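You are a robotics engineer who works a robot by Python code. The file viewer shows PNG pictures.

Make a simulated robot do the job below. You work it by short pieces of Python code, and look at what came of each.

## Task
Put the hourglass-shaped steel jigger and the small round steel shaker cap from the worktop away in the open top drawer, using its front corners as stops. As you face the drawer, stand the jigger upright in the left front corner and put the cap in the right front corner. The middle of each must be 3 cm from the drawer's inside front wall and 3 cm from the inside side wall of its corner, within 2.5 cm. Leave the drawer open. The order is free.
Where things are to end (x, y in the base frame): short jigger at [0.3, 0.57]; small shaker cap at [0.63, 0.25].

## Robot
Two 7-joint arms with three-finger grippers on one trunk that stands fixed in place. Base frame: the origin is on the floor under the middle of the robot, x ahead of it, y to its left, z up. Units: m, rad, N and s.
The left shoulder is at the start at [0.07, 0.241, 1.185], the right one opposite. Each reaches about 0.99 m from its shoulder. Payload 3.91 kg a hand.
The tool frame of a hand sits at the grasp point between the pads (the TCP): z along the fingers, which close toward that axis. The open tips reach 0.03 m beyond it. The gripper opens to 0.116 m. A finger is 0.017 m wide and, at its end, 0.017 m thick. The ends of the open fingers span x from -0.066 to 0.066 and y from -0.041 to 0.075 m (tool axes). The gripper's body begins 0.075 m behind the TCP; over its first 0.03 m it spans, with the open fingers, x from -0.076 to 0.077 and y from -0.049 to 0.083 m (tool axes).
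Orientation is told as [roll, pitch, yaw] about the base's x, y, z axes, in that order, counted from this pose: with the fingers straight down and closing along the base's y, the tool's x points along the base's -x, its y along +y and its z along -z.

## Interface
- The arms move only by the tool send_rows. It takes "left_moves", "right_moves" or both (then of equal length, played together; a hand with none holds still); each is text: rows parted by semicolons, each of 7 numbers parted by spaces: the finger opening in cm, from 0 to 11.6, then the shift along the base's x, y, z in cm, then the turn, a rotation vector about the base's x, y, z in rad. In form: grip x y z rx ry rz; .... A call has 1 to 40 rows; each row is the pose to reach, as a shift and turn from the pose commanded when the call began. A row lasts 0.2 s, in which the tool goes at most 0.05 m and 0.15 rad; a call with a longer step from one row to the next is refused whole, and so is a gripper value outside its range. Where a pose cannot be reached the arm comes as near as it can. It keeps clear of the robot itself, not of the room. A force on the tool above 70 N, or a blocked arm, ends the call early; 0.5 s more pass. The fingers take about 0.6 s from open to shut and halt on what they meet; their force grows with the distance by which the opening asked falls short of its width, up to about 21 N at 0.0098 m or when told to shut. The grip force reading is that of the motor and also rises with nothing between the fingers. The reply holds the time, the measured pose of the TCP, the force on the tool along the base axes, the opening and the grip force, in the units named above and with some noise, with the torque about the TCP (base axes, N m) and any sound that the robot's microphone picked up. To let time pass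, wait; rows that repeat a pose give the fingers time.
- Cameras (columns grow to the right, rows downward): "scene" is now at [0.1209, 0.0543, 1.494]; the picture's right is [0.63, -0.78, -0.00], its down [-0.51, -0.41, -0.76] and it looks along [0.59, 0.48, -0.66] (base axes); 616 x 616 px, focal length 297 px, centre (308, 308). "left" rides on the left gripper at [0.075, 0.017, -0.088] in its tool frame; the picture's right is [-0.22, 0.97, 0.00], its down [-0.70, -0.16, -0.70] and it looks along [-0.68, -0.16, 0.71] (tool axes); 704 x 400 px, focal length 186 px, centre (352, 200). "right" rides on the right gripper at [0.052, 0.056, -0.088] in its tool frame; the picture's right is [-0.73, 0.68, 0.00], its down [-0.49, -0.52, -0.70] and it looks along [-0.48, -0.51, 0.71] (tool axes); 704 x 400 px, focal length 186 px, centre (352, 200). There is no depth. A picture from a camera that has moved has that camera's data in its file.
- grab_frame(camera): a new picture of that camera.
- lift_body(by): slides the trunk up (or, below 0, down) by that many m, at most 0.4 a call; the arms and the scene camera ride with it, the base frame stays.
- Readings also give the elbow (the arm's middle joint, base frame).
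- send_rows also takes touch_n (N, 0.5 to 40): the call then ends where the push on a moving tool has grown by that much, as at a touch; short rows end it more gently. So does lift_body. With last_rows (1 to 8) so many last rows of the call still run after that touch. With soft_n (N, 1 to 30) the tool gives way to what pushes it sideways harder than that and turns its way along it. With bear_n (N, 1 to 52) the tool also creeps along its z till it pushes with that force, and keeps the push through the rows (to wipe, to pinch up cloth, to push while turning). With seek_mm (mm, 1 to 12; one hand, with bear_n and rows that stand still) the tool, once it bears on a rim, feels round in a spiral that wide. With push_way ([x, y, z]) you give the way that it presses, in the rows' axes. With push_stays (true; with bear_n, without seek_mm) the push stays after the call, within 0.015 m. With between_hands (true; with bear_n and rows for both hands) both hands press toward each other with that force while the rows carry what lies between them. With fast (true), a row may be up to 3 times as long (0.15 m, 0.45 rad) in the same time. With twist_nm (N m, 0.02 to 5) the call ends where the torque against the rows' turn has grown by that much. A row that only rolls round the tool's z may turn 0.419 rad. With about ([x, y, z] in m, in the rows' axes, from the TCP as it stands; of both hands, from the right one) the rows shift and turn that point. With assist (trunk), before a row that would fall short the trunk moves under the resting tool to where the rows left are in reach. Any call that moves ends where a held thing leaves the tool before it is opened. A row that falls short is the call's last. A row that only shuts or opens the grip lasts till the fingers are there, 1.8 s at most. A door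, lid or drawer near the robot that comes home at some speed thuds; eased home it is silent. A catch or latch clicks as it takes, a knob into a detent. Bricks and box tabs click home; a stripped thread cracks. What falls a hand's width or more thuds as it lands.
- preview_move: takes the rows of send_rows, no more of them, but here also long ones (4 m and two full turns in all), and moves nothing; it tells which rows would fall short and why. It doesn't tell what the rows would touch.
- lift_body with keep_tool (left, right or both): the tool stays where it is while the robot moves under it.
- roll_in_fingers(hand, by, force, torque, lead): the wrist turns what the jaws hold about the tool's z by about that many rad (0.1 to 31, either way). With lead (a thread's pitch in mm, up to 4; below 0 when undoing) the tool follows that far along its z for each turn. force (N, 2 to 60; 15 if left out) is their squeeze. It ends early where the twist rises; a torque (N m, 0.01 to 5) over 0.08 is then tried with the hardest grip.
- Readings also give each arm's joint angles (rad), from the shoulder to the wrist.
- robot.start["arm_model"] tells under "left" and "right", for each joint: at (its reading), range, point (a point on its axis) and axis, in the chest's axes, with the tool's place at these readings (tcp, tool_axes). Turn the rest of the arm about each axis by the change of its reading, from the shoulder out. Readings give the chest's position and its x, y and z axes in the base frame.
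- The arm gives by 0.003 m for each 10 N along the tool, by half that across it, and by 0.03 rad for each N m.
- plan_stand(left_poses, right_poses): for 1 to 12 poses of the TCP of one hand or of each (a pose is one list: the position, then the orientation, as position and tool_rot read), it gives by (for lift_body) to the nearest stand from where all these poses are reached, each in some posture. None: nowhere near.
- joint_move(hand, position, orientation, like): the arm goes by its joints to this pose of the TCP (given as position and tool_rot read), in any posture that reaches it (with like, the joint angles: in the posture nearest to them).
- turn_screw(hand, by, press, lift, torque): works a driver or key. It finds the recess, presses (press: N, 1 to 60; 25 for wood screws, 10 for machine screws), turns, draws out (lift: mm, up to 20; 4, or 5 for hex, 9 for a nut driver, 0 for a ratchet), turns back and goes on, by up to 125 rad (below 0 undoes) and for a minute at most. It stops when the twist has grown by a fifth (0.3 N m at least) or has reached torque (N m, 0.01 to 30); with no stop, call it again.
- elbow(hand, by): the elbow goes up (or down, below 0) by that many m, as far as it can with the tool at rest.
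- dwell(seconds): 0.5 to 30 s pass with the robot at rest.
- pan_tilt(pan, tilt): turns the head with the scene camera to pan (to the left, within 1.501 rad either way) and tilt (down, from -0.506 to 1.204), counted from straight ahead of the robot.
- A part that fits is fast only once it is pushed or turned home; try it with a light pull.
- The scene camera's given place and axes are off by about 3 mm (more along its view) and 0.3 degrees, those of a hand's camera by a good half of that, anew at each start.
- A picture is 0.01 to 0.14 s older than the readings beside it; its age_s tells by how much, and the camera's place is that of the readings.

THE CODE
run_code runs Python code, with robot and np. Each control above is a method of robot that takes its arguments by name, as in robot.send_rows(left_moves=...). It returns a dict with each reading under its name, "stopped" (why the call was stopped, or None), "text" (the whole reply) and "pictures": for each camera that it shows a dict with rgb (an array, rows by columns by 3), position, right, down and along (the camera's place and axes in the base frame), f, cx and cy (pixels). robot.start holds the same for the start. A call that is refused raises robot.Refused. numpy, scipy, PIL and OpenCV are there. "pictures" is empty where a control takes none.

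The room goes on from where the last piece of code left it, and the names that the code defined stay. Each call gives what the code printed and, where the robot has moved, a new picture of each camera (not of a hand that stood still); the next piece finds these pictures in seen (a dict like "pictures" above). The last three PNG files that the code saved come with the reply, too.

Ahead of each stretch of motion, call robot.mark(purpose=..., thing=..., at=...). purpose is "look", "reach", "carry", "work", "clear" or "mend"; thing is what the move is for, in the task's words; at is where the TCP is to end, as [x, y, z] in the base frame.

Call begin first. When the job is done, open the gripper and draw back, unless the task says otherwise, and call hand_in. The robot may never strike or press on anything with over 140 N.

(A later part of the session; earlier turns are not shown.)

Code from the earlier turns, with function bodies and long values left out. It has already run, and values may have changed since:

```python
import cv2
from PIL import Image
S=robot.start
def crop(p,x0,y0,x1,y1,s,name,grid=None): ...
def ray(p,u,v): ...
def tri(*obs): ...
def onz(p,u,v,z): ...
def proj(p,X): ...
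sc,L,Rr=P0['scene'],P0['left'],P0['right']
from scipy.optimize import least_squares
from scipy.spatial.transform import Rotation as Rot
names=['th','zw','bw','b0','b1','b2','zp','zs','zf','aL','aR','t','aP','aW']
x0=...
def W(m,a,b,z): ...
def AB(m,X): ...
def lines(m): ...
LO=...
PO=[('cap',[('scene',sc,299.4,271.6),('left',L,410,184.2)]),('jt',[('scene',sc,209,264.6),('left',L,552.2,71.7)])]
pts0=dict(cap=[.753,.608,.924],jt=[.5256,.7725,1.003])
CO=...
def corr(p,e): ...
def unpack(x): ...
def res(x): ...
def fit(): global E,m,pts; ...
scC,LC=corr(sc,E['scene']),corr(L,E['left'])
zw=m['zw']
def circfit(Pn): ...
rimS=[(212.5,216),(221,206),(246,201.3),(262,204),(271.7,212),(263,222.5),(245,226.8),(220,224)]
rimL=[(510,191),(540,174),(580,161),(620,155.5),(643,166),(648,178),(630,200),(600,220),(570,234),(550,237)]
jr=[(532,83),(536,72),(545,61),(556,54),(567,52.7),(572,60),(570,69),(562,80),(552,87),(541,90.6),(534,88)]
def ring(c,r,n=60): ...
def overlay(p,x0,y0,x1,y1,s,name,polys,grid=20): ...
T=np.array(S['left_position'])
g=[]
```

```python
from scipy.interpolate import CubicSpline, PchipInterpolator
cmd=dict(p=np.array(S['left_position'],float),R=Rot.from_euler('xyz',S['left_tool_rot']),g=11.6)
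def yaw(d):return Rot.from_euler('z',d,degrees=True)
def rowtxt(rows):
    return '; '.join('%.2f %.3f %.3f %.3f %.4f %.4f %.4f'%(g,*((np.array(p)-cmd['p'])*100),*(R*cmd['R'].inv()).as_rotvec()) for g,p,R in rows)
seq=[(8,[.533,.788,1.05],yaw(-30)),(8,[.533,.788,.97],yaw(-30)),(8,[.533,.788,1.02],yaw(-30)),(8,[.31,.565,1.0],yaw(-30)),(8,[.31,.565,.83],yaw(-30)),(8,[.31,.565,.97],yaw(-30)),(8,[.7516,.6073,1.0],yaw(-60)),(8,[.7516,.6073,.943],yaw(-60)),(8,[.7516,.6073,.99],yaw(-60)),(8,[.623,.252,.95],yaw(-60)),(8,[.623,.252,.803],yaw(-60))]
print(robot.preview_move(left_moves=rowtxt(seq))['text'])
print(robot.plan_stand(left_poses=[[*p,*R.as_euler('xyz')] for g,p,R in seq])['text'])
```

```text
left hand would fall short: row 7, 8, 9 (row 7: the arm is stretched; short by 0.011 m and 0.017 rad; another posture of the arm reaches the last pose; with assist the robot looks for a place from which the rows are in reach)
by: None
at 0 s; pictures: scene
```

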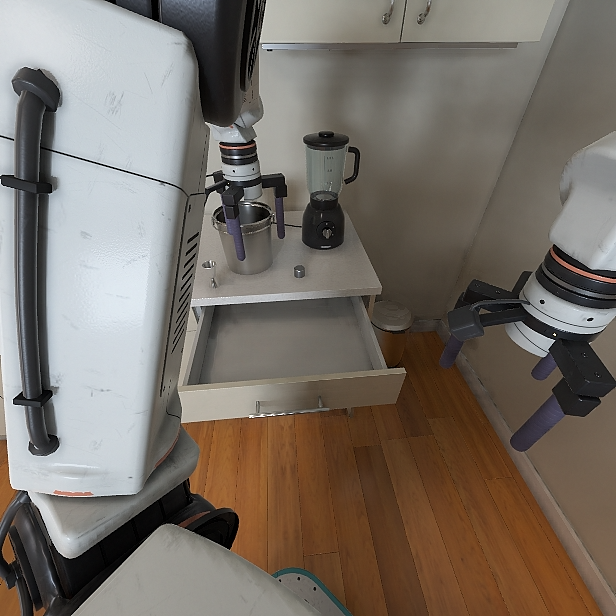

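```python
def lean(deg,az=28.3):
    a=np.radians(az);return Rot.from_rotvec(np.radians(deg)*np.array([np.sin(a),-np.cos(a),0]))
for ln_ in (3,4,5,6,8):
    s2=[(g,p,lean(ln_)*R if i in(6,7,8) else R) for i,(g,p,R) in enumerate(seq)]
    print(ln_,robot.preview_move(left_moves=rowtxt(s2))['text'])
def path(wps,vmax=.04,acc=.014,wmax=.12,blend=.03):
    # wps: (grip,pos,Rot) ; polyline with rounded corners, eased start and end
    W_=[(cmd['g'],cmd['p'],cmd['R'])]+[(g,np.array(p,float),R) for g,p,R in wps]
    Q=np.array([[g,*p,*(R*cmd['R'].inv()).as_rotvec()] for g,p,R in W_])
    met=lambda D:np.maximum(np.linalg.norm(D[...,1:4],axis=-1),np.linalg.norm(D[...,4:],axis=-1)*vmax/wmax)
    ln=met(np.diff(Q,axis=0));D=[Q[0]]
    for i in range(1,len(Q)-1):
        A=Q[i]+(Q[i-1]-Q[i])*min(.5,blend/ln[i-1]);B=Q[i]+(Q[i+1]-Q[i])*min(.5,blend/ln[i])
        D+=[(1-t)**2*A+2*t*(1-t)*Q[i]+t*t*B for t in np.linspace(0,1,20)]
    D=np.array(D+[Q[-1]]);s=np.r_[0,np.cumsum(met(np.diff(D,axis=0))+1e-9)]
    n=1
    while True:
        k=np.arange(n);v=np.minimum(vmax,acc*np.minimum(k+.7,n-k-.4))
        if v.sum()>=s[-1]:break
        n+=1
    ss=np.cumsum(v)/v.sum()*s[-1]
    out=np.stack([np.interp(ss,s,D[:,j]) for j in range(7)],1)
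    return [(o[0],o[1:4],Rot.from_rotvec(o[4:])*cmd['R']) for o in out]
def send(rows,**kw):
    global last
    r=robot.send_rows(left_moves=rowtxt(rows),**kw);last=r
    if r['stopped'] is None: cmd.update(g=rows[-1][0],p=np.array(rows[-1][1],float),R=rows[-1][2])
    else: cmd.update(p=np.array(r['left_position'],float))
    print('stopped:',r['stopped']);print('\n'.join(l for l in r['text'].split('\n') if not l.startswith('right_')))
    return r
rows=path([(8.5,[.530,.775,1.11],yaw(-30)),(8,[.533,.788,1.045],yaw(-30))],blend=.06)
print(len(rows),rowtxt(rows));print(robot.preview_move(left_moves=rowtxt(rows))['text'])
```

```text
3 every row is in reach
4 every row is in reach
5 every row is in reach
6 every row is in reach
8 every row is in reach
11 11.49 0.136 0.910 -0.325 0.0000 0.0000 -0.0183; 11.23 0.465 3.121 -1.116 0.0000 0.0000 -0.0628; 10.81 0.989 6.631 -2.371 0.0000 0.0000 -0.1335; 10.36 1.543 10.346 -3.700 0.0000 0.0000 -0.2084; 9.92 2.097 14.061 -5.028 0.0000 0.0000 -0.2832; 9.48 2.651 17.776 -6.357 0.0000 0.0000 -0.3580; 9.03 3.204 21.480 -7.715 0.0000 0.0000 -0.4324; 8.58 3.723 24.863 -9.722 0.0000 0.0000 -0.4971; 8.23 4.031 26.649 -12.775 0.0000 0.0000 -0.5226; 8.06 4.132 27.086 -14.960 0.0000 0.0000 -0.5226; 8.00 4.170 27.250 -15.780 0.0000 0.0000 -0.5226
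every row is in reach
at 0 s; pictures: scene
```

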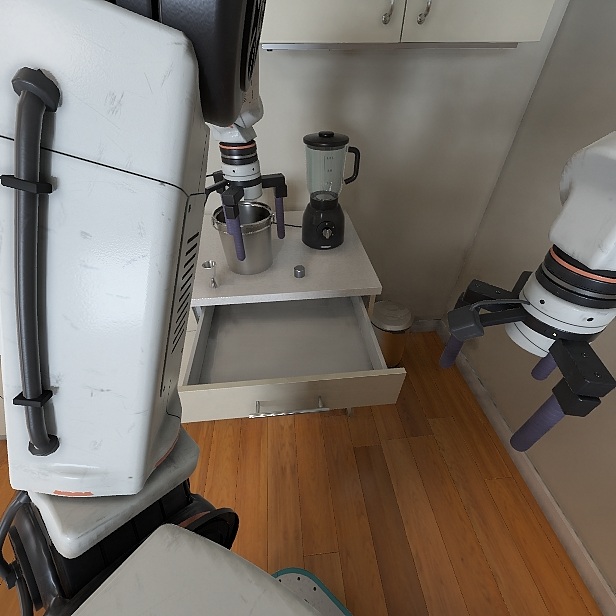

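```python
robot.mark(purpose='reach',thing='steel jigger',at=[.533,.788,.968])
r=send(rows)
```

```text
stopped: None
time: 3.7
left_position: [0.5321, 0.7856, 1.0457]
left_tool_rot: [0.001, -0.004, -0.518]
left_contact_force: [0.1, -0.4, 1.2]
left_moment: [-0.05, -0.01, -0.03]
left_opening: 0.0792
left_gripper_force: 0.1
left_joint angles: [2.311, 0.637, -0.691, 0.883, 0.613, -1.508, -1.023]
left_elbow: [0.2969, 0.477, 1.3602]
left joints allow a turn about the tool's z of: [2.443, -4.189]
trunk travel left (down, up): [-0.722, 0.118]
chest position: [0.0049, 0.0022, 1.1843]
chest axes: [[1.0, 0.0, -0.0037], [0.0, 1.0, -0.0019], [0.0037, 0.0019, 1.0]]
head pan, tilt: [0.681, 0.712]
at 4 s; pictures: scene, left
```

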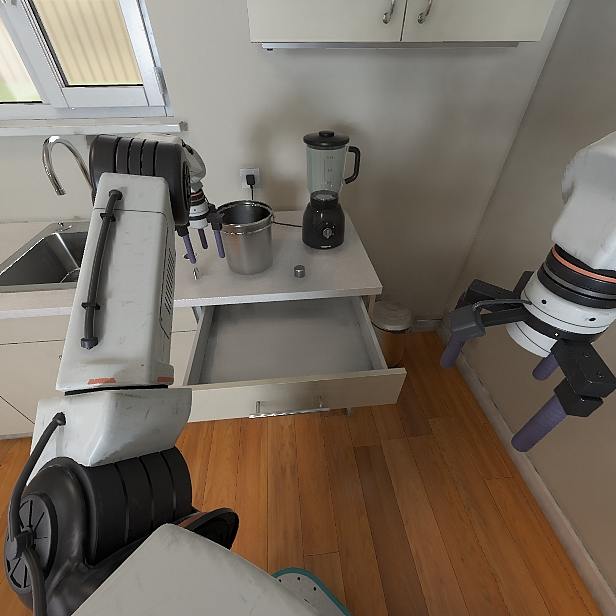

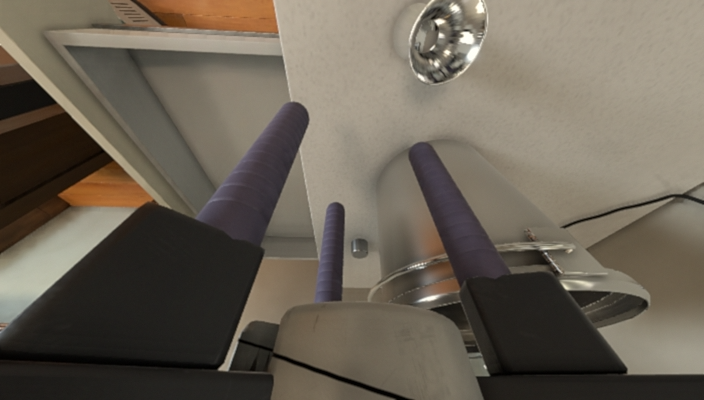

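```python
s1,L1=seen['scene'],seen['left']
s1C,L1C=corr(s1,E['scene']),corr(L1,E['left'])
print(last['text'])
crop(s1,165,190,315,310,7,'a.png',10)
crop(L1,380,0,510,110,8,'b.png',10)
crop(L1,30,0,380,270,3,'c.png',20)
print(onz(L1C,449,38,.985),proj(L1C,[.533,.788,.985]))
print(last['pictures'].keys())
```

```text
time: 3.7
left_position: [0.5321, 0.7856, 1.0457]
left_tool_rot: [0.001, -0.004, -0.518]
left_contact_force: [0.1, -0.4, 1.2]
left_moment: [-0.05, -0.01, -0.03]
left_opening: 0.0792
left_gripper_force: 0.1
left_joint angles: [2.311, 0.637, -0.691, 0.883, 0.613, -1.508, -1.023]
left_elbow: [0.2969, 0.477, 1.3602]
right_position: [0.4365, 0.0059, 1.1969]
right_tool_rot: [-0.002, 0.003, 0.0]
right_contact_force: [-0.3, 0.4, -0.1]
right_moment: [-0.01, -0.01, 0.0]
right_opening: 0.1161
right_gripper_force: 0.1
right_joint angles: [2.37, 0.443, 1.346, 1.895, 1.724, 1.812, -2.368]
right_elbow: [0.3165, -0.3693, 1.4275]
left joints allow a turn about the tool's z of: [2.443, -4.189]
trunk travel left (down, up): [-0.722, 0.118]
chest position: [0.0049, 0.0022, 1.1843]
chest axes: [[1.0, 0.0, -0.0037], [0.0, 1.0, -0.0019], [0.0037, 0.0019, 1.0]]
head pan, tilt: [0.681, 0.712]
[0.5229 0.8751 0.985 ] [354.1804154  140.58890863]
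dict_keys([])
at 4 s; pictures: a.png, b.png, c.png
```

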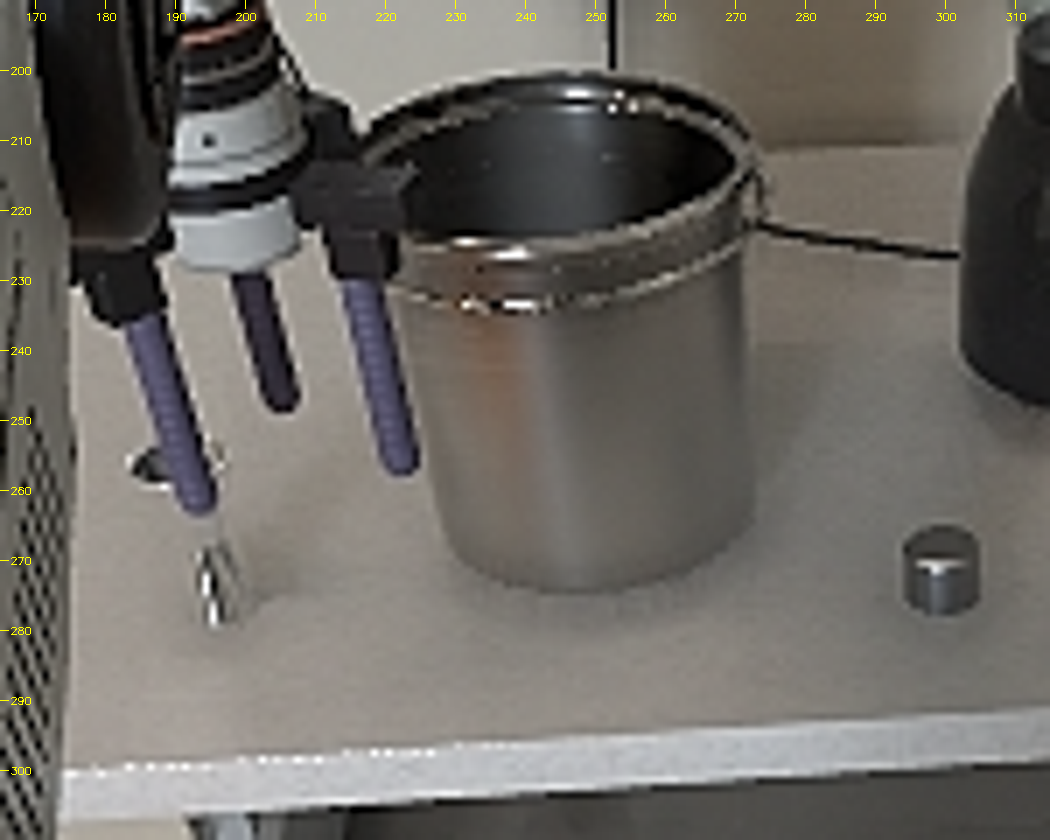

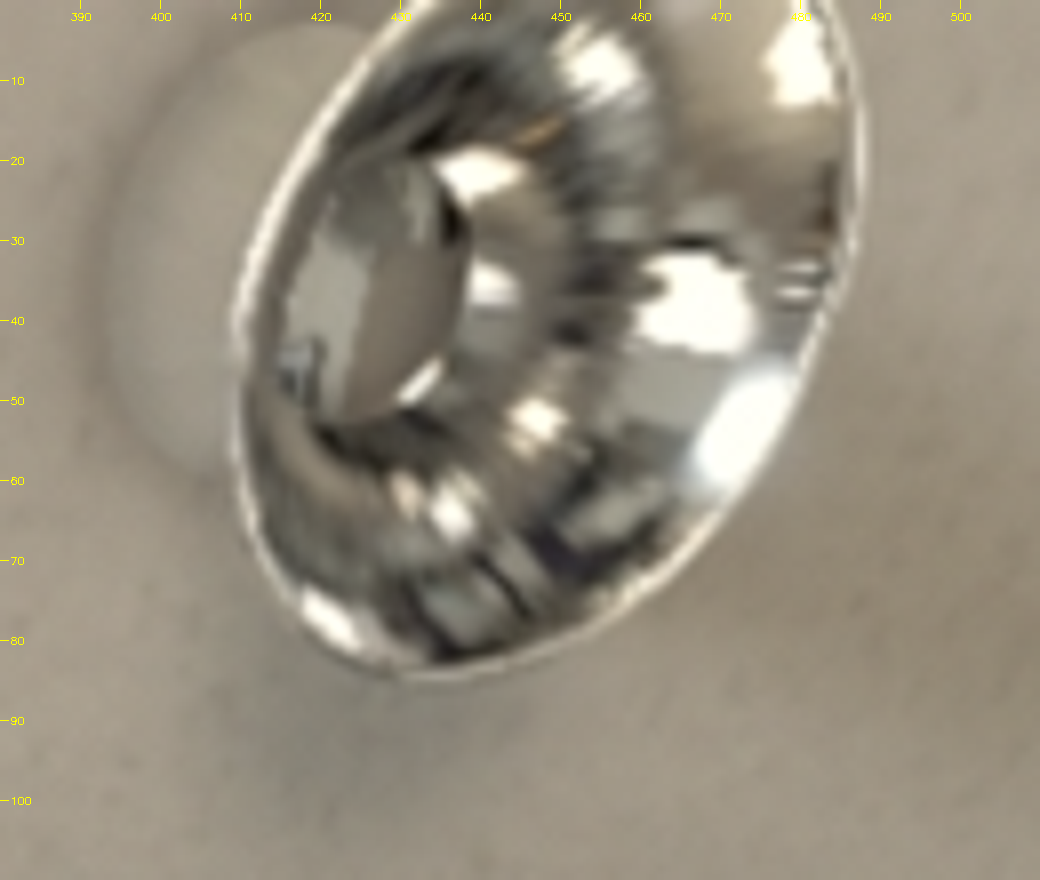

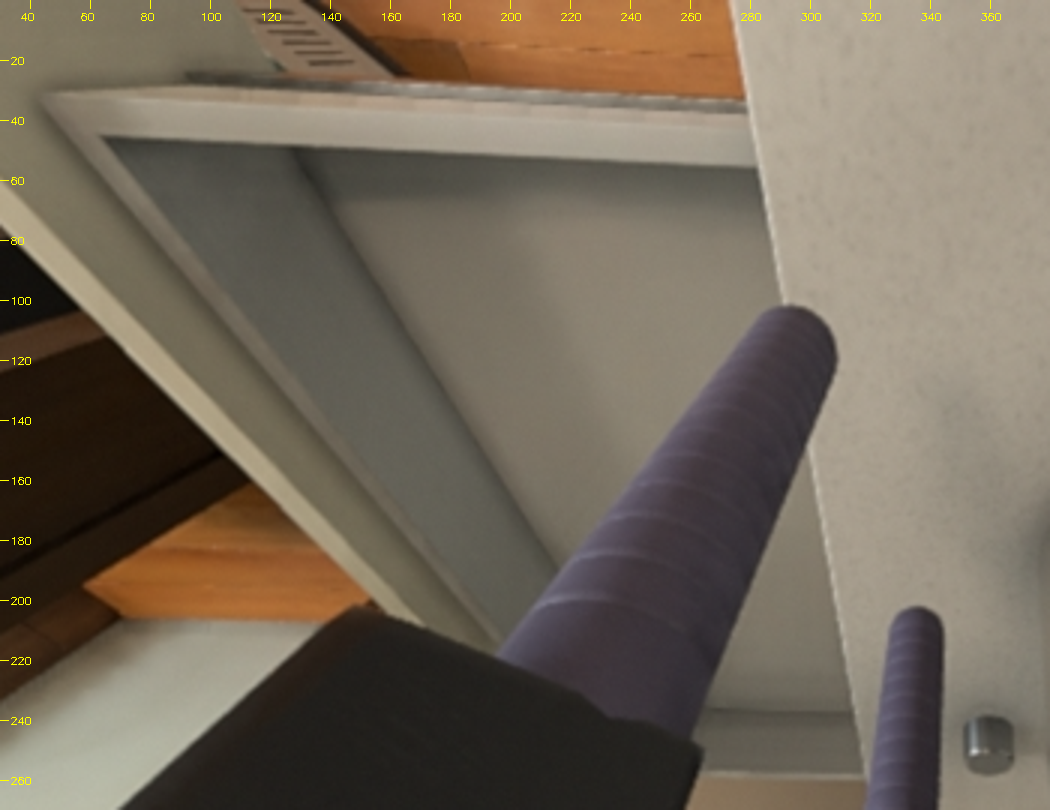

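```python
L1b=robot.grab_frame(camera='left')['pictures']['left']
print('diff',np.abs(L1b['rgb'][0:100,390:500].astype(float)-L1['rgb'][0:100,390:500]).mean())
LO.append(('left',L1,dict(wt=[(274.3,0),(282.5,55),(290,99),(305,185),(320,268)],Li=[(64.5,45.3),(282,56)],Lo=[(160,31),(279,38)],fi=[(64.5,45.3),(130,133),(197,215)],ff=[(127,50),(170,119),(215,189)],pi=[(30,61.5),(171,208)],po=[(30,76),(156,202)],Rf=[(266,235.5),(313,237)])))
PO[0][1].append(('left',L1,359.5,248.2))
fit()
s1C,L1C=corr(s1,E['scene']),corr(L1,E['left']);zw=m['zw']
jr=[(430.5,0),(420,15),(411,32),(408.7,50),(411,68),(420,81),(435,85.3),(452,80),(467,68.5),(480,49),(487,30),(488.3,15),(484.5,0)]
for z in (.98,.985,.99,.995):print('jig',z,circfit([onz(L1C,u,v,z) for u,v in jr]),onz(s1C,190.3,255.8,z))
print('jig base',circfit([onz(L1C,u,v,zw) for u,v in [(424,4),(416,3),(405,9),(397,20),(393,35),(395,48),(403,57)]]))
print('targets',W(m,m['aL']+.03,m['b2']+.03,m['zf']),W(m,m['aR']-.03,m['b2']+.03,m['zf']))
for ln_ in (0,3,4,5,6,8):
    Rj=lean(ln_,54.5)*yaw(-30)
    print(ln_,robot.preview_move(left_moves=rowtxt([(8,[.523,.873,1.04],Rj),(8,[.523,.873,.968],Rj)]))['text'])
```

```text
diff 1.0332424242424243
{'th': -0.7833, 'zw': 0.9098, 'bw': 0.8653, 'b0': 0.5536, 'b1': 0.5706, 'b2': 0.5841, 'zp': 0.8752, 'zs': 0.8465, 'zf': 0.7663, 'aL': -0.2187, 'aR': 0.2943, 't': 0.0145, 'aP': 0.3387, 'aW': 0.361} -44.87725899846725
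{'scene': array([ 0.0001, -0.0004,  0.    , -0.0056, -0.0064, -0.0036]), 'left': array([ 0.0005, -0.0005,  0.    , -0.0005,  0.0006,  0.0003]), 'right': array([ 0.0005, -0.001 , -0.0016,  0.0083,  0.0022, -0.0012])}
{'cap': array([0.7487, 0.61  , 0.9216]), 'jt': array([0.5287, 0.7859, 0.9897])}
[ 0.5  0.3 -0.5 -0.5  0.3  0.  -0.7  0.   0.5  0.3 -0.5  1.4  0.9 -0.9
 -0.4 -0.9  1.2 -1.8 -0.6  1.6  0.9  0.4 -0.3 -0.4 -0.7  1.4 -0.9  3.
 -0.4  1.  -2.8  0.5 -0.5 -1.2  0.3  2.  -1.4  0.3  0.5 -3.4 -0.1  0.7
  0.7  1.  -1.  -1.3  1.   0.2 -0.1 -0.7 -0.2  0.5 -2.6 -0.   0.6  1.1
  0.8  1.8  2.4 -3.3 -1.6 -5.6  2.9  3.4 -0.5  0.8  0.2  0.8 -0.9  0.1
 -0.1 -1.3 -0.5 -0.1  0.5  0.1  0.1  0.   0.2  0.7 -0.   0.1 -0.1 -0.3
 -0.1  0.2 -0.1  0.  -0.7  0.4 -0.5 -0.7 -0.2 -1.8  0.5 -0.1  0.5 -0.2
 -0.1  0.  -0.1  0.  -1.1 -1.3 -0.7  0.3 -0.3  0.  -0.2  0.2  0.1  0.2
 -0.5 -0.8  2.6  0.7 -0.4]
jig 0.98 (array([0.5248, 0.8755, 0.0236]), 0.0004) [0.528  0.8905 0.98  ]
jig 0.985 (array([0.5231, 0.8744, 0.0228]), 0.0004) [0.524  0.8824 0.985 ]
jig 0.99 (array([0.5216, 0.8732, 0.022 ]), 0.0004) [0.5201 0.8742 0.99  ]
jig 0.995 (array([0.52  , 0.872 , 0.0213]), 0.0003) [0.5161 0.8661 0.995 ]
jig base (array([0.5211, 0.8732, 0.0184]), 0.0001)
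targets [0.29961094 0.5683349  0.76626933] [0.62063011 0.24868819 0.76626933]
0 left hand would fall short: row 1, 2 (row 1: the arm is stretched; short by 0.019 m and 0.0 rad; no clear posture reaches the last pose from here; it does with the tool turned by [0.506, 0.14, 0.0] rad about the base axes; with assist the robot looks for a place from which the rows are in reach)
3 left hand would fall short: row 1 (row 1: the arm is stretched; short by 0.004 m and 0.0 rad; another posture of the arm reaches the last pose; with assist the robot looks for a place from which the rows are in reach)
4 every row is in reach
5 every row is in reach
6 every row is in reach
8 every row is in reach
at 4 s; pictures: scene
```

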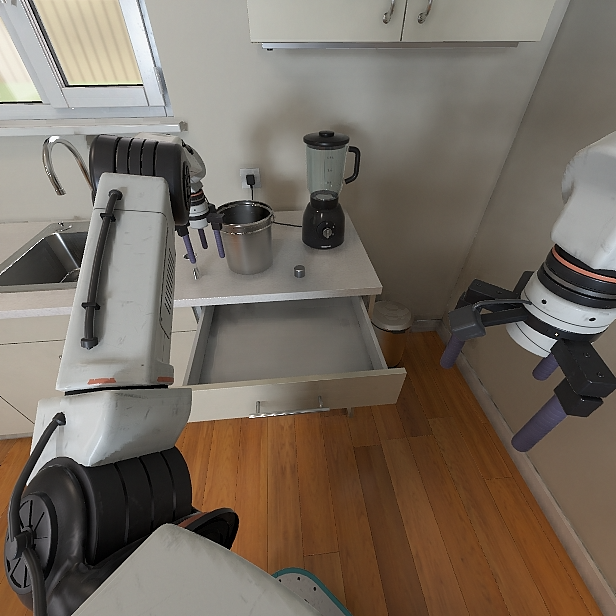

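```python
cmd['p']=np.array(last['left_position'],float)
Rj=lean(5,54.5)*yaw(-30);zt=Rj.apply([0,0,-1]);rim=np.array([.5213,.8732,.990])
gj=rim+.015*zt
rows=path([(8,rim-.056*zt,Rj),(8,gj,Rj)],vmax=.03,blend=.025)
pv=robot.preview_move(left_moves=rowtxt(rows))['text'];print(len(rows),pv)
if 'every row' in pv:
    robot.mark(purpose='reach',thing='steel jigger',at=gj.tolist())
    r=send(rows)
```

```text
7 every row is in reach
stopped: None
time: 6.3
left_position: [0.5217, 0.8737, 0.9749]
left_tool_rot: [0.084, -0.011, -0.52]
left_contact_force: [-0.3, 0.5, 0.0]
left_moment: [-0.01, -0.01, 0.01]
left_opening: 0.0792
left_gripper_force: 0.0
left_joint angles: [1.972, 0.866, -0.515, 0.461, 0.656, -1.529, -1.073]
left_elbow: [0.2904, 0.5343, 1.2465]
left joints allow a turn about the tool's z of: [1.92, -4.014]
trunk travel left (down, up): [-0.722, 0.118]
chest position: [0.0049, 0.0026, 1.1843]
chest axes: [[1.0, 0.0, -0.0037], [0.0, 1.0, -0.0022], [0.0037, 0.0022, 1.0]]
head pan, tilt: [0.681, 0.712]
at 6 s; pictures: scene, left
```

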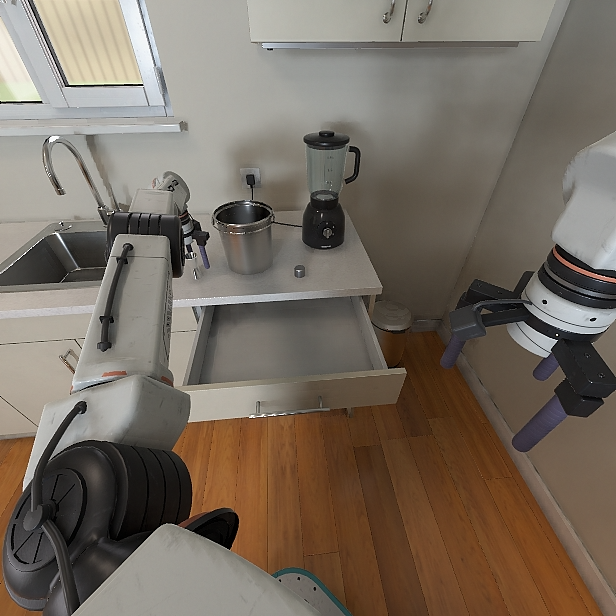

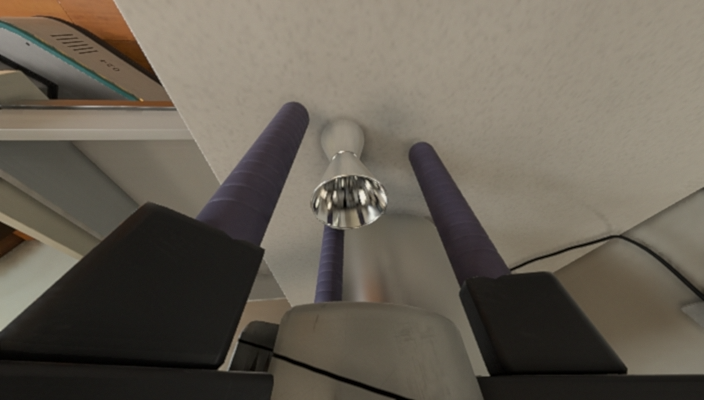

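```python
L2=seen['left'];L2C=corr(L2,E['left'])
overlay(L2C,290,105,410,240,7,'a.png',[ring(rim,.022),ring([rim[0],rim[1],zw],.0184)],10)
crop(L2,290,105,410,240,7,'b.png',10)
jr2=[(311.3,202),(318,186),(335,176.5),(350,174.3),(368,177),(382,187),(387.7,201),(381,217),(366,227),(349,230),(331,227),(317,217)]
for z in (.985,.99,.995):print(z,circfit([onz(L2C,u,v,z) for u,v in jr2]),circfit([onz(L1C,u,v,z) for u,v in jr]))
```

```text
0.985 (array([0.5255, 0.871 , 0.0232]), 0.001) (array([0.5231, 0.8744, 0.0228]), 0.0004)
0.99 (array([0.5214, 0.8743, 0.0217]), 0.0009) (array([0.5216, 0.8732, 0.022 ]), 0.0004)
0.995 (array([0.5174, 0.8775, 0.0202]), 0.0008) (array([0.52  , 0.872 , 0.0213]), 0.0003)
at 6 s; pictures: a.png, b.png
```

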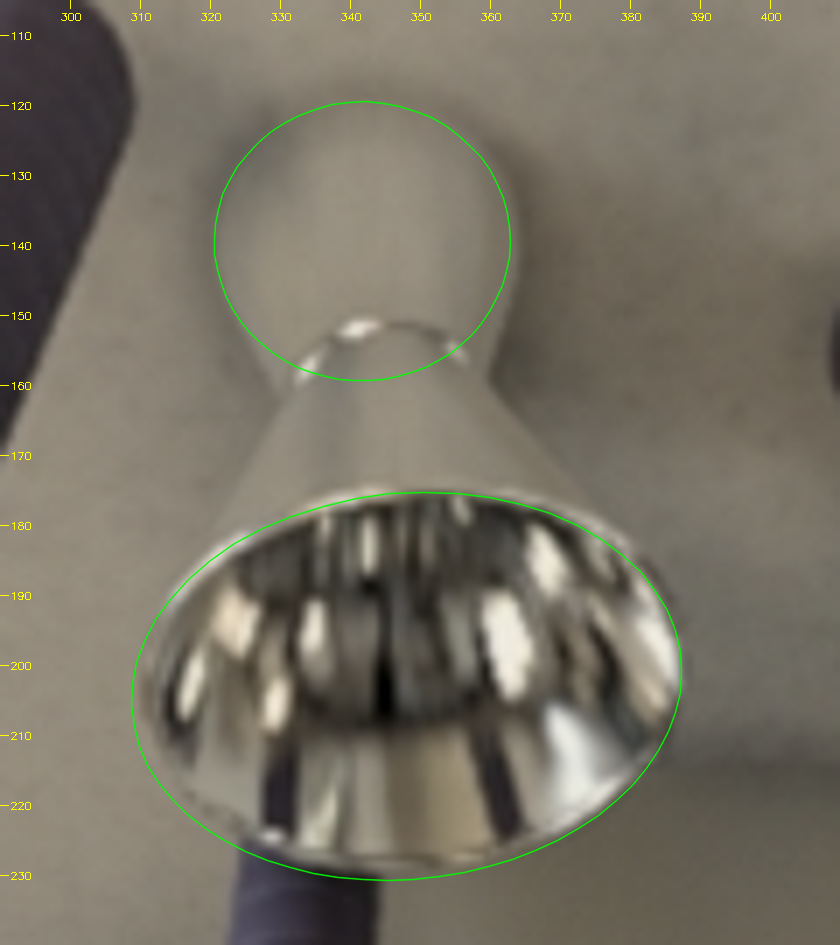

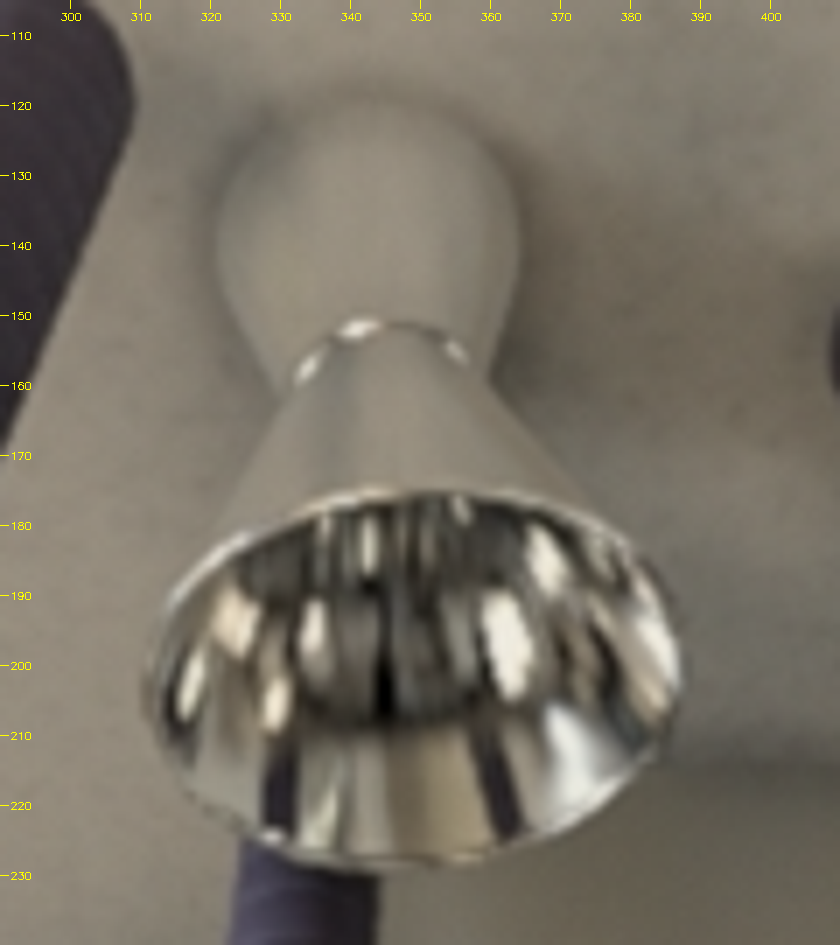

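```python
robot.mark(purpose='reach',thing='steel jigger',at=gj.tolist())
r=send([(5.5,gj,Rj),(3.2,gj,Rj)])
L3=robot.grab_frame(camera='left')['pictures']['left']
crop(L3,290,105,410,240,7,'b.png',10)
tj=W(m,m['aL']+.037,m['b2']+.037,0)
if .036<r['left_opening']<.048 and r['left_gripper_force']>8:
    rows=path([(3.2,gj+[-.006,-.008,.05],Rj),(3.2,[tj[0]+.02,tj[1]+.03,1.0],Rj),(3.2,[tj[0],tj[1],.935],Rj)],vmax=.04,blend=.04)
    pv=robot.preview_move(left_moves=rowtxt(rows))['text'];print(len(rows),pv)
    if 'every row' in pv:
        robot.mark(purpose='carry',thing='steel jigger',at=[tj[0],tj[1],.832])
        r=send(rows)
```

```text
stopped: None
time: 7.8
left_position: [0.5247, 0.8743, 0.9747]
left_tool_rot: [0.082, -0.008, -0.521]
left_contact_force: [1.1, 0.5, 0.9]
left_mean force: [0.45, -0.09, 0.22]
left_moment: [0.03, -0.01, 0.0]
left_opening: 0.0412
left_gripper_force: 18.6
left_joint angles: [1.96, 0.871, -0.506, 0.442, 0.661, -1.546, -1.065]
left_elbow: [0.2909, 0.5313, 1.2452]
left joints allow a turn about the tool's z of: [1.92, -4.014]
trunk travel left (down, up): [-0.722, 0.118]
chest position: [0.0048, 0.0026, 1.1843]
chest axes: [[1.0, 0.0, -0.0036], [0.0, 1.0, -0.0022], [0.0036, 0.0022, 1.0]]
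head pan, tilt: [0.681, 0.712]
14 every row is in reach
stopped: None
time: 11.8
left_position: [0.3101, 0.5683, 0.9377]
left_tool_rot: [0.087, -0.008, -0.523]
left_contact_force: [0.4, 0.0, -0.6]
left_moment: [0.0, -0.02, 0.04]
left_opening: 0.0412
left_gripper_force: 19.1
left_joint angles: [2.787, 0.307, -0.902, 2.258, 0.387, -0.407, -1.614]
left_elbow: [0.2081, 0.3769, 1.5035]
left joints allow a turn about the tool's z of: [1.92, -5.236]
trunk travel left (down, up): [-0.722, 0.118]
chest position: [0.0035, 0.0016, 1.1859]
chest axes: [[1.0, 0.0, -0.0029], [0.0, 1.0, -0.0013], [0.0029, 0.0013, 1.0]]
head pan, tilt: [0.681, 0.712]
at 12 s; pictures: scene, left, b.png
```

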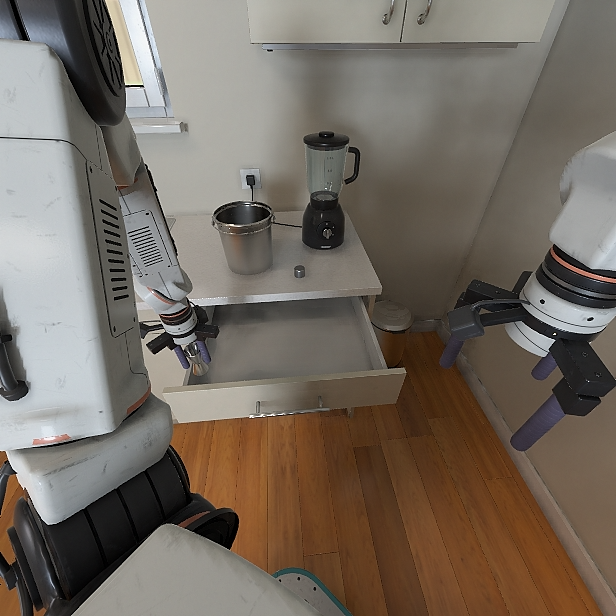

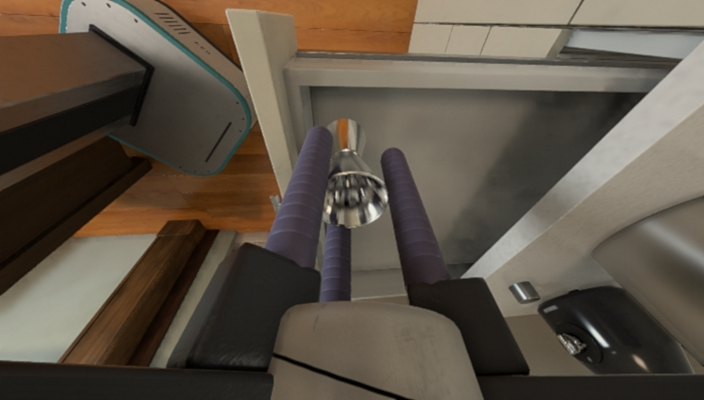

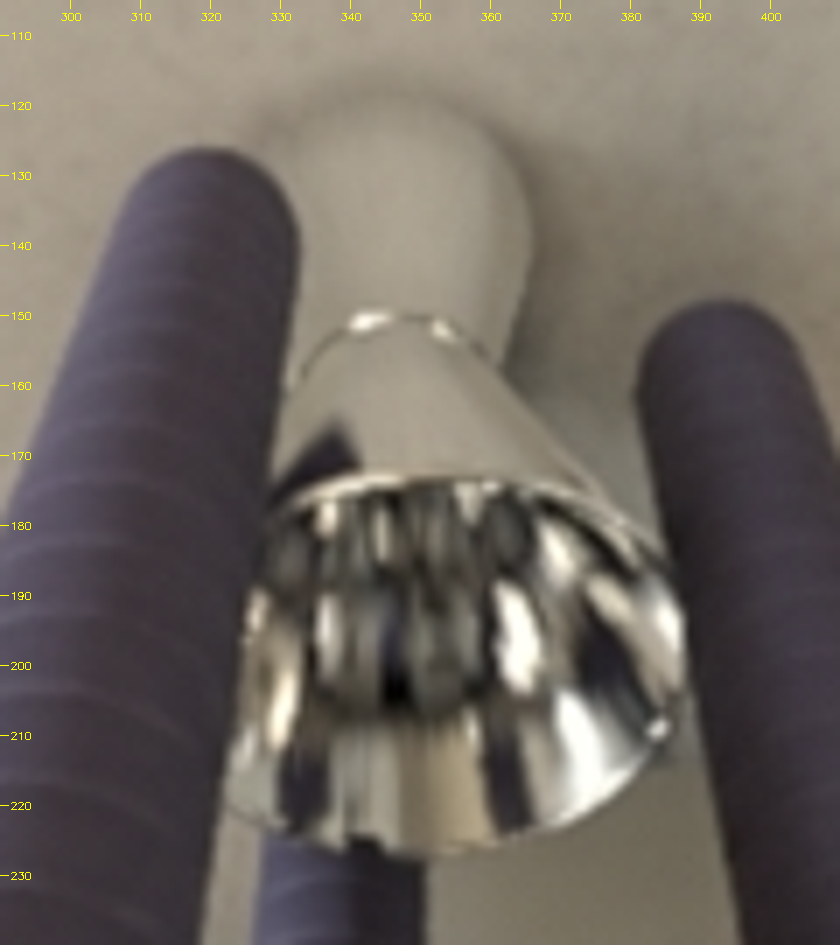

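```python
L4=seen['left'];L4C=corr(L4,E['left']);s4=seen['scene']
Tm=np.array(last['left_position']);rim4=Tm-.014*zt
ln=lines(m)
overlay(L4C,220,0,460,240,4,'a.png',[np.linspace(*ln[k],10) for k in ln]+[ring(rim4,.022),ring(rim4-[0,0,.08],.019),ring([rim4[0],rim4[1],m['zf']],.019)],20)
crop(L4,220,0,460,240,4,'b.png',20)
crop(L4,420,20,704,320,4,'c.png',20)
```

```text
at 12 s; pictures: a.png, b.png, c.png
```

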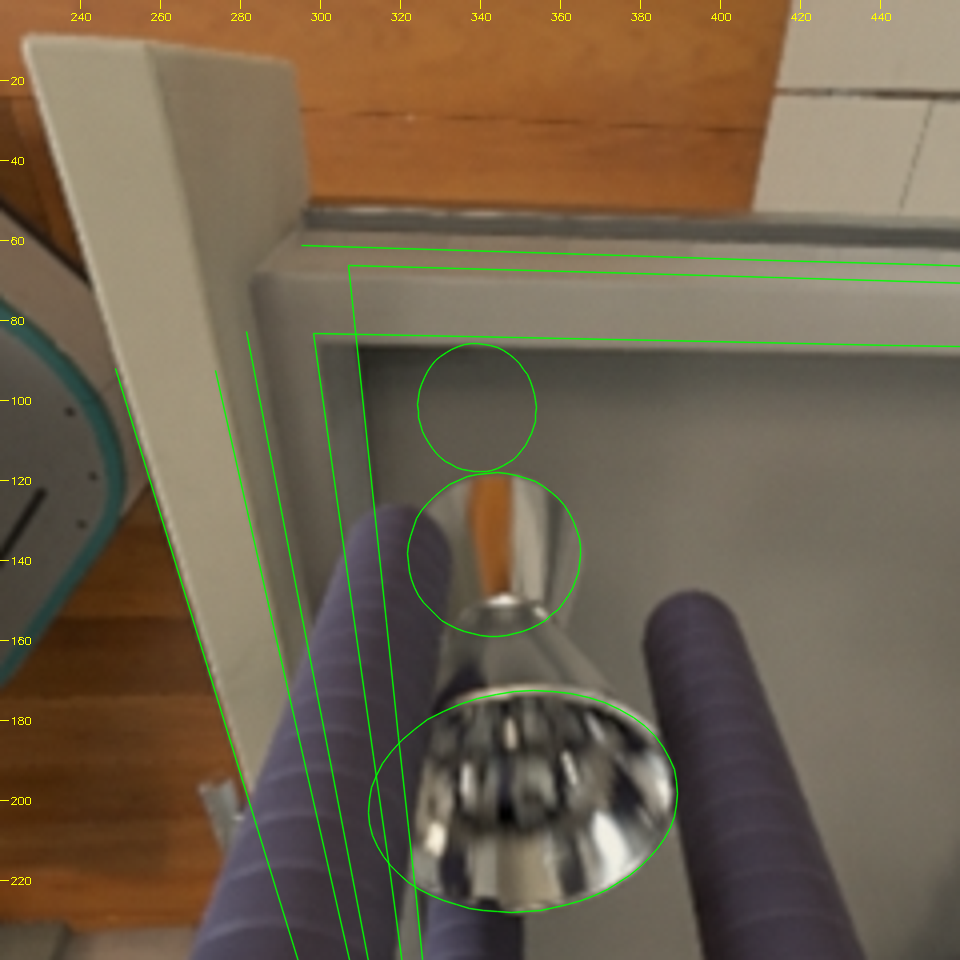

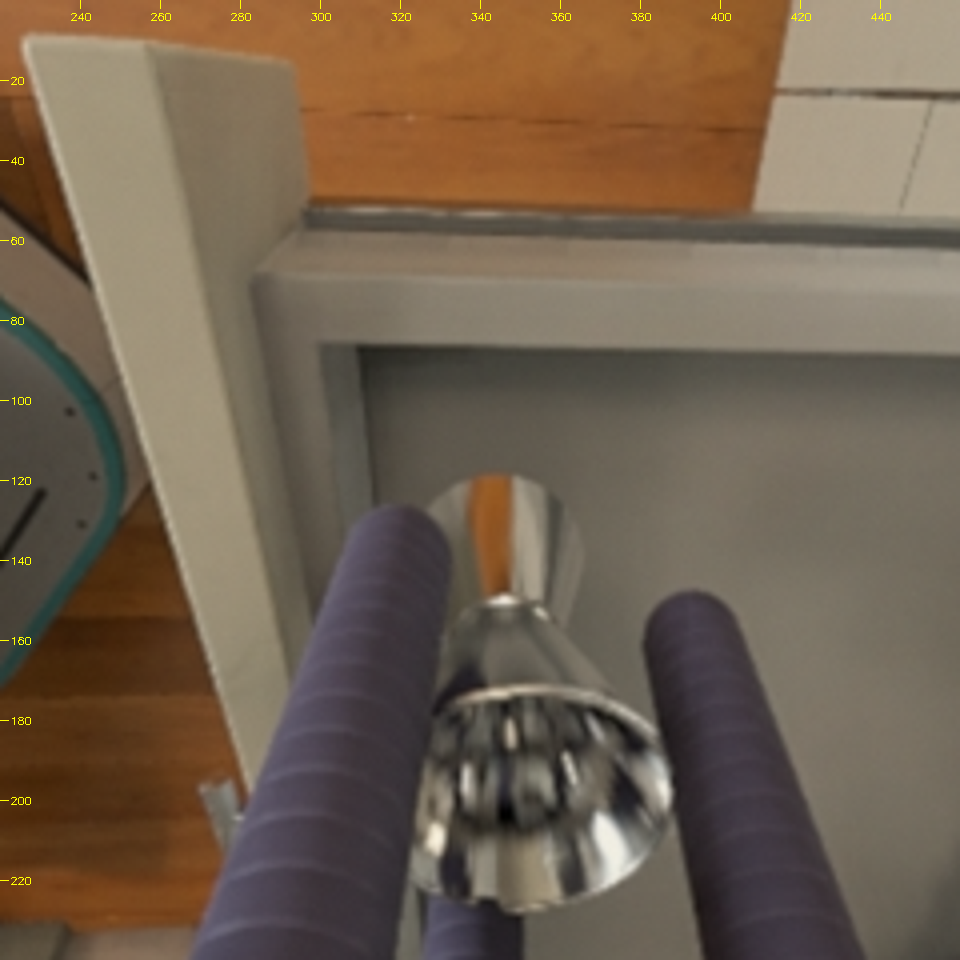

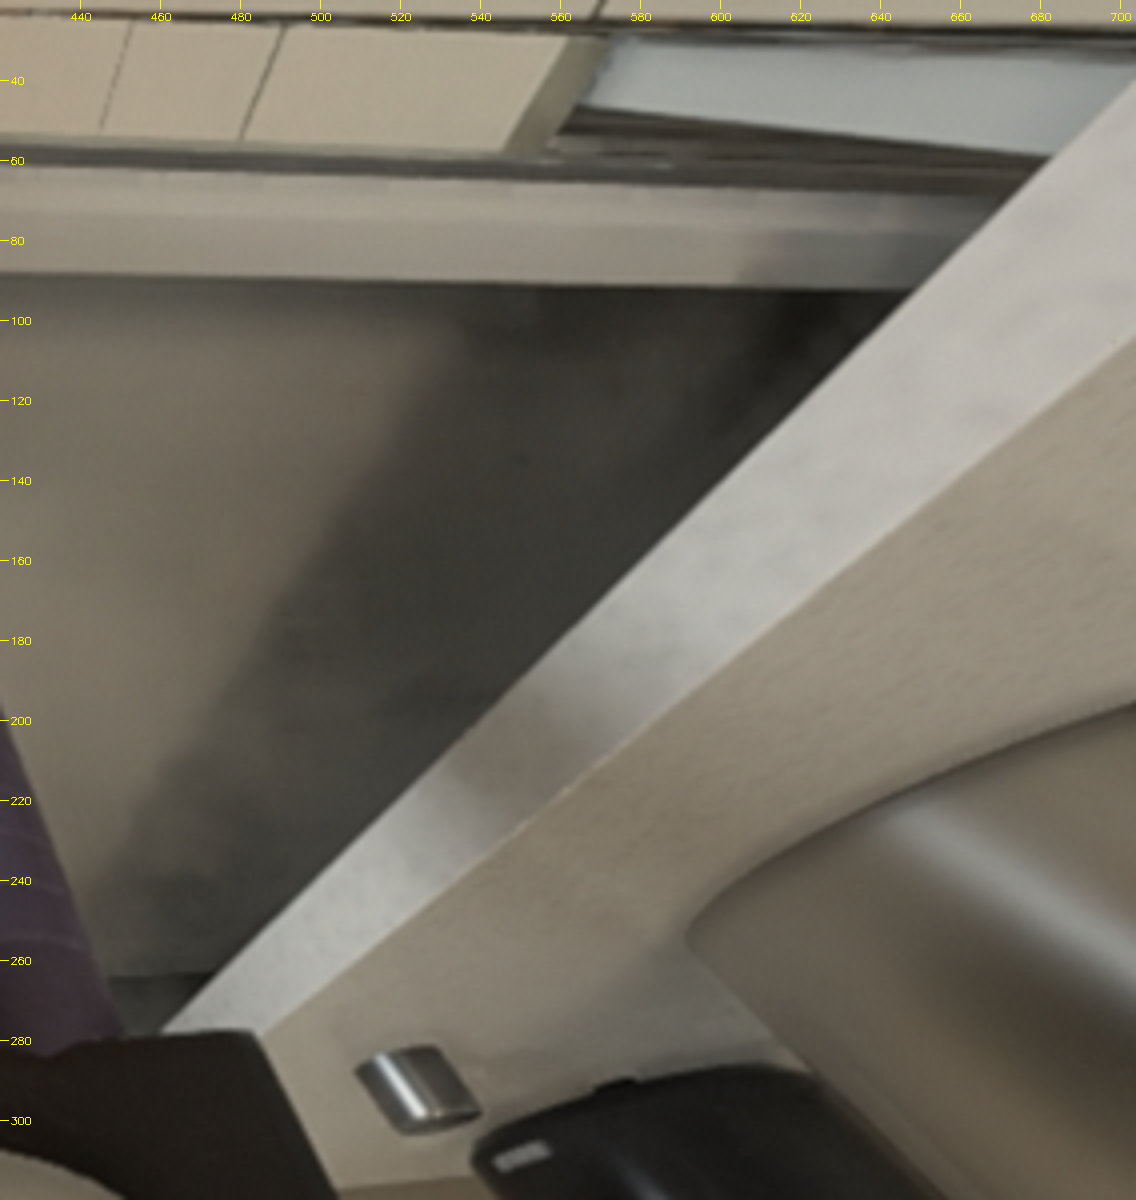

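```python
LO[3][2].pop('Lo');LO[3][2].pop('pi');LO[3][2].pop('po')
LO.append(('left',L4,dict(Li=[(299.7,85.7),(460,88.3),(648,92.5)],Lo=[(283,68.8),(460,73),(660,78)],fi=[(299.7,85.7),(305,130)],fo=[(283,68.8),(296,148)],ff=[(309.3,86),(313.3,126)],pi=[(255.7,11),(292,166)],po=[(226,10),(282,203)],wt=[(704,103),(486.5,278)],Rf=[(448,264),(473,263.3)])))
PO[0][1].append(('left',L4,524.5,292.3))
fit()
print('rim from walls',AB(m,rim4)-[m['aL'],m['b2']])
def fing(T,R,op,zs=(-.06,-.03,0,.0215)):
    out=[]
    for ang in (90,210,330):
        d=np.array([np.cos(np.radians(ang)),np.sin(np.radians(ang)),0])
        for z in zs:out.append(np.array(T)+R.apply(d*(op/2+.0085)+[0,0,-z]))
    return np.array(out)
Tp=np.array([Tm[0],Tm[1],m['zf']+.065])
for op in(.041,.052,.056):
    F=fing(Tp,Rj,op,(-.02,0,.0215));print(op,(np.array([AB(m,f) for f in F])-[m['aL'],m['b2']]).min(0)-.0085)
```

```text
{'th': -0.7832, 'zw': 0.9108, 'bw': 0.8639, 'b0': 0.5533, 'b1': 0.5703, 'b2': 0.583, 'zp': 0.8764, 'zs': 0.8474, 'zf': 0.7672, 'aL': -0.2163, 'aR': 0.297, 't': 0.0117, 'aP': 0.3399, 'aW': 0.3622} -44.87150150128963
{'scene': array([ 0.0006, -0.0002,  0.0014, -0.005 , -0.005 , -0.0047]), 'left': array([-0.001 ,  0.0007, -0.0003, -0.001 ,  0.0011, -0.0002]), 'right': array([ 0.0012, -0.0013, -0.0012,  0.0048,  0.0018, -0.0009])}
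{'cap': array([0.7485, 0.6086, 0.9236]), 'jt': array([0.5297, 0.7859, 0.9888])}
[ 0.6  0.4 -0.7 -0.3  0.4 -0.1 -0.5  0.2  0.4  0.6 -0.2 -0.1 -0.2 -0.6
 -0.1 -1.6  0.8 -0.8  0.2  1.   0.5  0.  -0.7  0.1 -0.4  2.  -0.5  3.7
  0.1  0.7 -3.1  0.1 -0.8 -1.6 -0.1  1.6 -0.5  1.   0.1 -3.7 -0.8  0.2
 -0.4  0.   0.7  0.6  1.1  0.1  0.2 -0.7 -0.3  0.6 -2.4  0.2  0.7  1.1
  0.7 -0.5 -0.1 -5.1  3.2  3.6 -0.1  1.1  0.4 -1.6 -0.8  0.6 -0.6  0.
  1.5  0.1 -1.  -0.9  0.6 -4.3 -1.   0.1  0.5  3.2 -0.4 -0.9  3.2  0.1
  0.3 -0.7  0.9 -0.6  0.1  0.3  0.1  0.1  0.7 -0.3 -0.2  0.1 -0.   0.
 -0.  -0.2  0.1  0.2 -0.1  0.2 -0.8  0.5 -0.5 -0.6 -0.2 -1.5  0.5 -0.1
  0.7 -0.2 -0.2  0.2 -0.1  0.5 -1.  -1.  -0.9 -0.5  0.3 -0.1 -0.3  0.3
 -0.   0.6 -0.7 -0.6  1.5  0.6 -0.3]
rim from walls [0.03527814 0.03732322]
0.041 [0.00571185 0.00791044]
0.052 [0.00181207 0.00404207]
0.056 [0.00039397 0.0026354 ]
at 12 s; pictures: none, as the robot has not moved
```

```python
cmd['p']=Tm.copy()
rimT=W(m,m['aL']+.038,m['b2']+.038,m['zf']+.079);Tp=rimT+.014*zt;print(Tp)
robot.mark(purpose='carry',thing='steel jigger',at=Tp.tolist())
r=send(path([(3.2,Tp+[0,0,.07],Rj),(3.2,Tp+[0,0,.008],Rj)],vmax=.03,acc=.01))
print(AB(m,np.array(r['left_position'])-.014*zt)-[m['aL'],m['b2']])
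if r['stopped'] is None and np.linalg.norm(r['left_contact_force'])<3:
    r=send([(3.2,Tp+[0,0,.008-.0016*i],Rj) for i in range(1,11)],touch_n=2.5)
```

```text
[0.31250644 0.5668593  0.83229733]
stopped: None
time: 13.3
left_position: [0.3127, 0.5667, 0.8379]
left_tool_rot: [0.089, -0.008, -0.523]
left_contact_force: [0.8, -0.3, -1.1]
left_moment: [-0.03, -0.01, 0.01]
left_opening: 0.0412
left_gripper_force: 18.5
left_joint angles: [2.625, 0.546, -0.789, 2.203, 0.307, -0.136, -1.679]
left_elbow: [0.2416, 0.4509, 1.4395]
left joints allow a turn about the tool's z of: [2.793, -5.411]
trunk travel left (down, up): [-0.722, 0.118]
chest position: [0.0037, 0.0019, 1.1859]
chest axes: [[1.0, 0.0, -0.0031], [0.0, 1.0, -0.0015], [0.0031, 0.0015, 1.0]]
head pan, tilt: [0.681, 0.712]
[0.03824956 0.03802367]
stopped: stopped in row 5 (left hand): the force on the tool changed by as much as was asked; the commanded pose now lies on the row's line, as far along as the tool got
time: 14.8
left_position: [0.3125, 0.567, 0.8339]
left_tool_rot: [0.087, -0.008, -0.523]
left_contact_force: [-0.3, -0.8, 1.2]
left_moment: [0.01, -0.01, 0.01]
left_opening: 0.0412
left_gripper_force: 18.7
left_joint angles: [2.618, 0.559, -0.785, 2.197, 0.302, -0.129, -1.681]
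left_elbow: [0.2413, 0.4583, 1.4347]
left joints allow a turn about the tool's z of: [2.793, -5.411]
trunk travel left (down, up): [-0.723, 0.117]
chest position: [0.0036, 0.0018, 1.1858]
chest axes: [[1.0, 0.0, -0.0031], [0.0, 1.0, -0.0015], [0.0031, 0.0015, 1.0]]
head pan, tilt: [0.681, 0.712]
stopped in row 5 (left hand): the force on the tool changed by as much as was asked; the commanded pose now lies on the row's line, as far along as the tool got
at 15 s; pictures: scene, left
```

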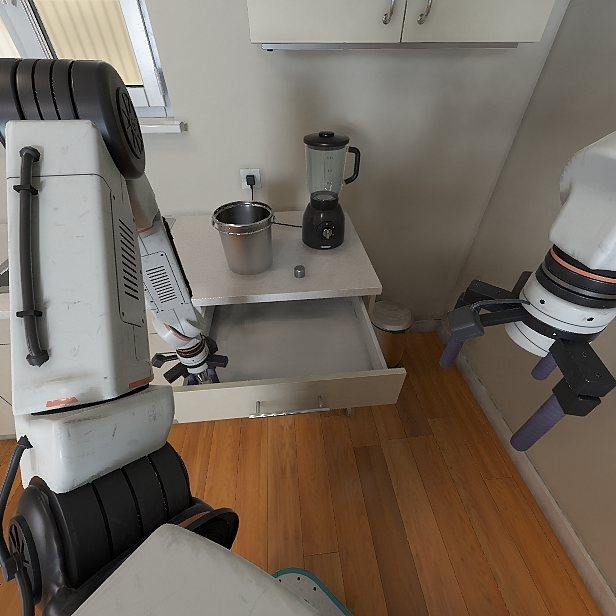

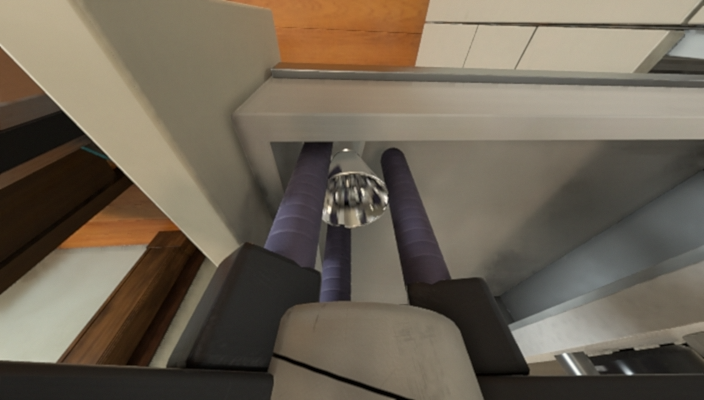

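```python
fs=[robot.grab_frame(camera='left') for _ in range(4)]
print([f.get('left_contact_force') for f in fs],[f.get('left_position') for f in fs])
L5=seen['left'];L5C=corr(L5,E['left']);ln=lines(m)
overlay(L5C,200,60,460,280,4,'a.png',[np.linspace(*ln[k],10) for k in ('Li','Lo','fi','fo','pi')],20)
capC=np.array([.7487,.6086,m['zw']+.014])
Rc=lean(4)*yaw(-60);zc=Rc.apply([0,0,-1])
p0=cmd['p'].copy()
pre=capC-.075*zc
g_=cmd['g'];cmd['g']=5.4
up=[(5.4,p0-.05*zt,Rj),(5.4,p0-.05*zt+[0,0,.02],Rj)]
rows=path(up+[(6,[.42,.58,.995],lean(4,40)*yaw(-40)),(7.5,pre,Rc)],blend=.05);cmd['g']=g_
for g,p,R in rows:print(round(g,1),p.round(3),(AB(m,p)).round(3))
print(robot.preview_move(left_moves=rowtxt(rows))['text'])
```

```text
[None, None, None, None] [None, None, None, None]
5.4 [0.312 0.566 0.844] [-0.178  0.621]
5.4 [0.311 0.565 0.867] [-0.178  0.619]
5.4 [0.315 0.564 0.903] [-0.175  0.622]
5.6 [0.343 0.568 0.931] [-0.158  0.644]
5.7 [0.373 0.573 0.956] [-0.14   0.669]
5.9 [0.405 0.577 0.979] [-0.121  0.695]
6.1 [0.441 0.581 0.993] [-0.097  0.723]
6.3 [0.481 0.585 0.996] [-0.072  0.754]
6.5 [0.52  0.588 0.996] [-0.046  0.784]
6.6 [0.559 0.591 0.997] [-0.021  0.814]
6.8 [0.599 0.594 0.998] [0.005 0.844]
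7.0 [0.638 0.598 0.998] [0.031 0.874]
7.2 [0.678 0.601 0.999] [0.057 0.904]
7.4 [0.714 0.604 0.999] [0.08  0.931]
7.5 [0.736 0.605 1.   ] [0.094 0.948]
7.5 [0.744 0.606 1.   ] [0.1   0.955]
every row is in reach
at 15 s; pictures: scene, a.png
```

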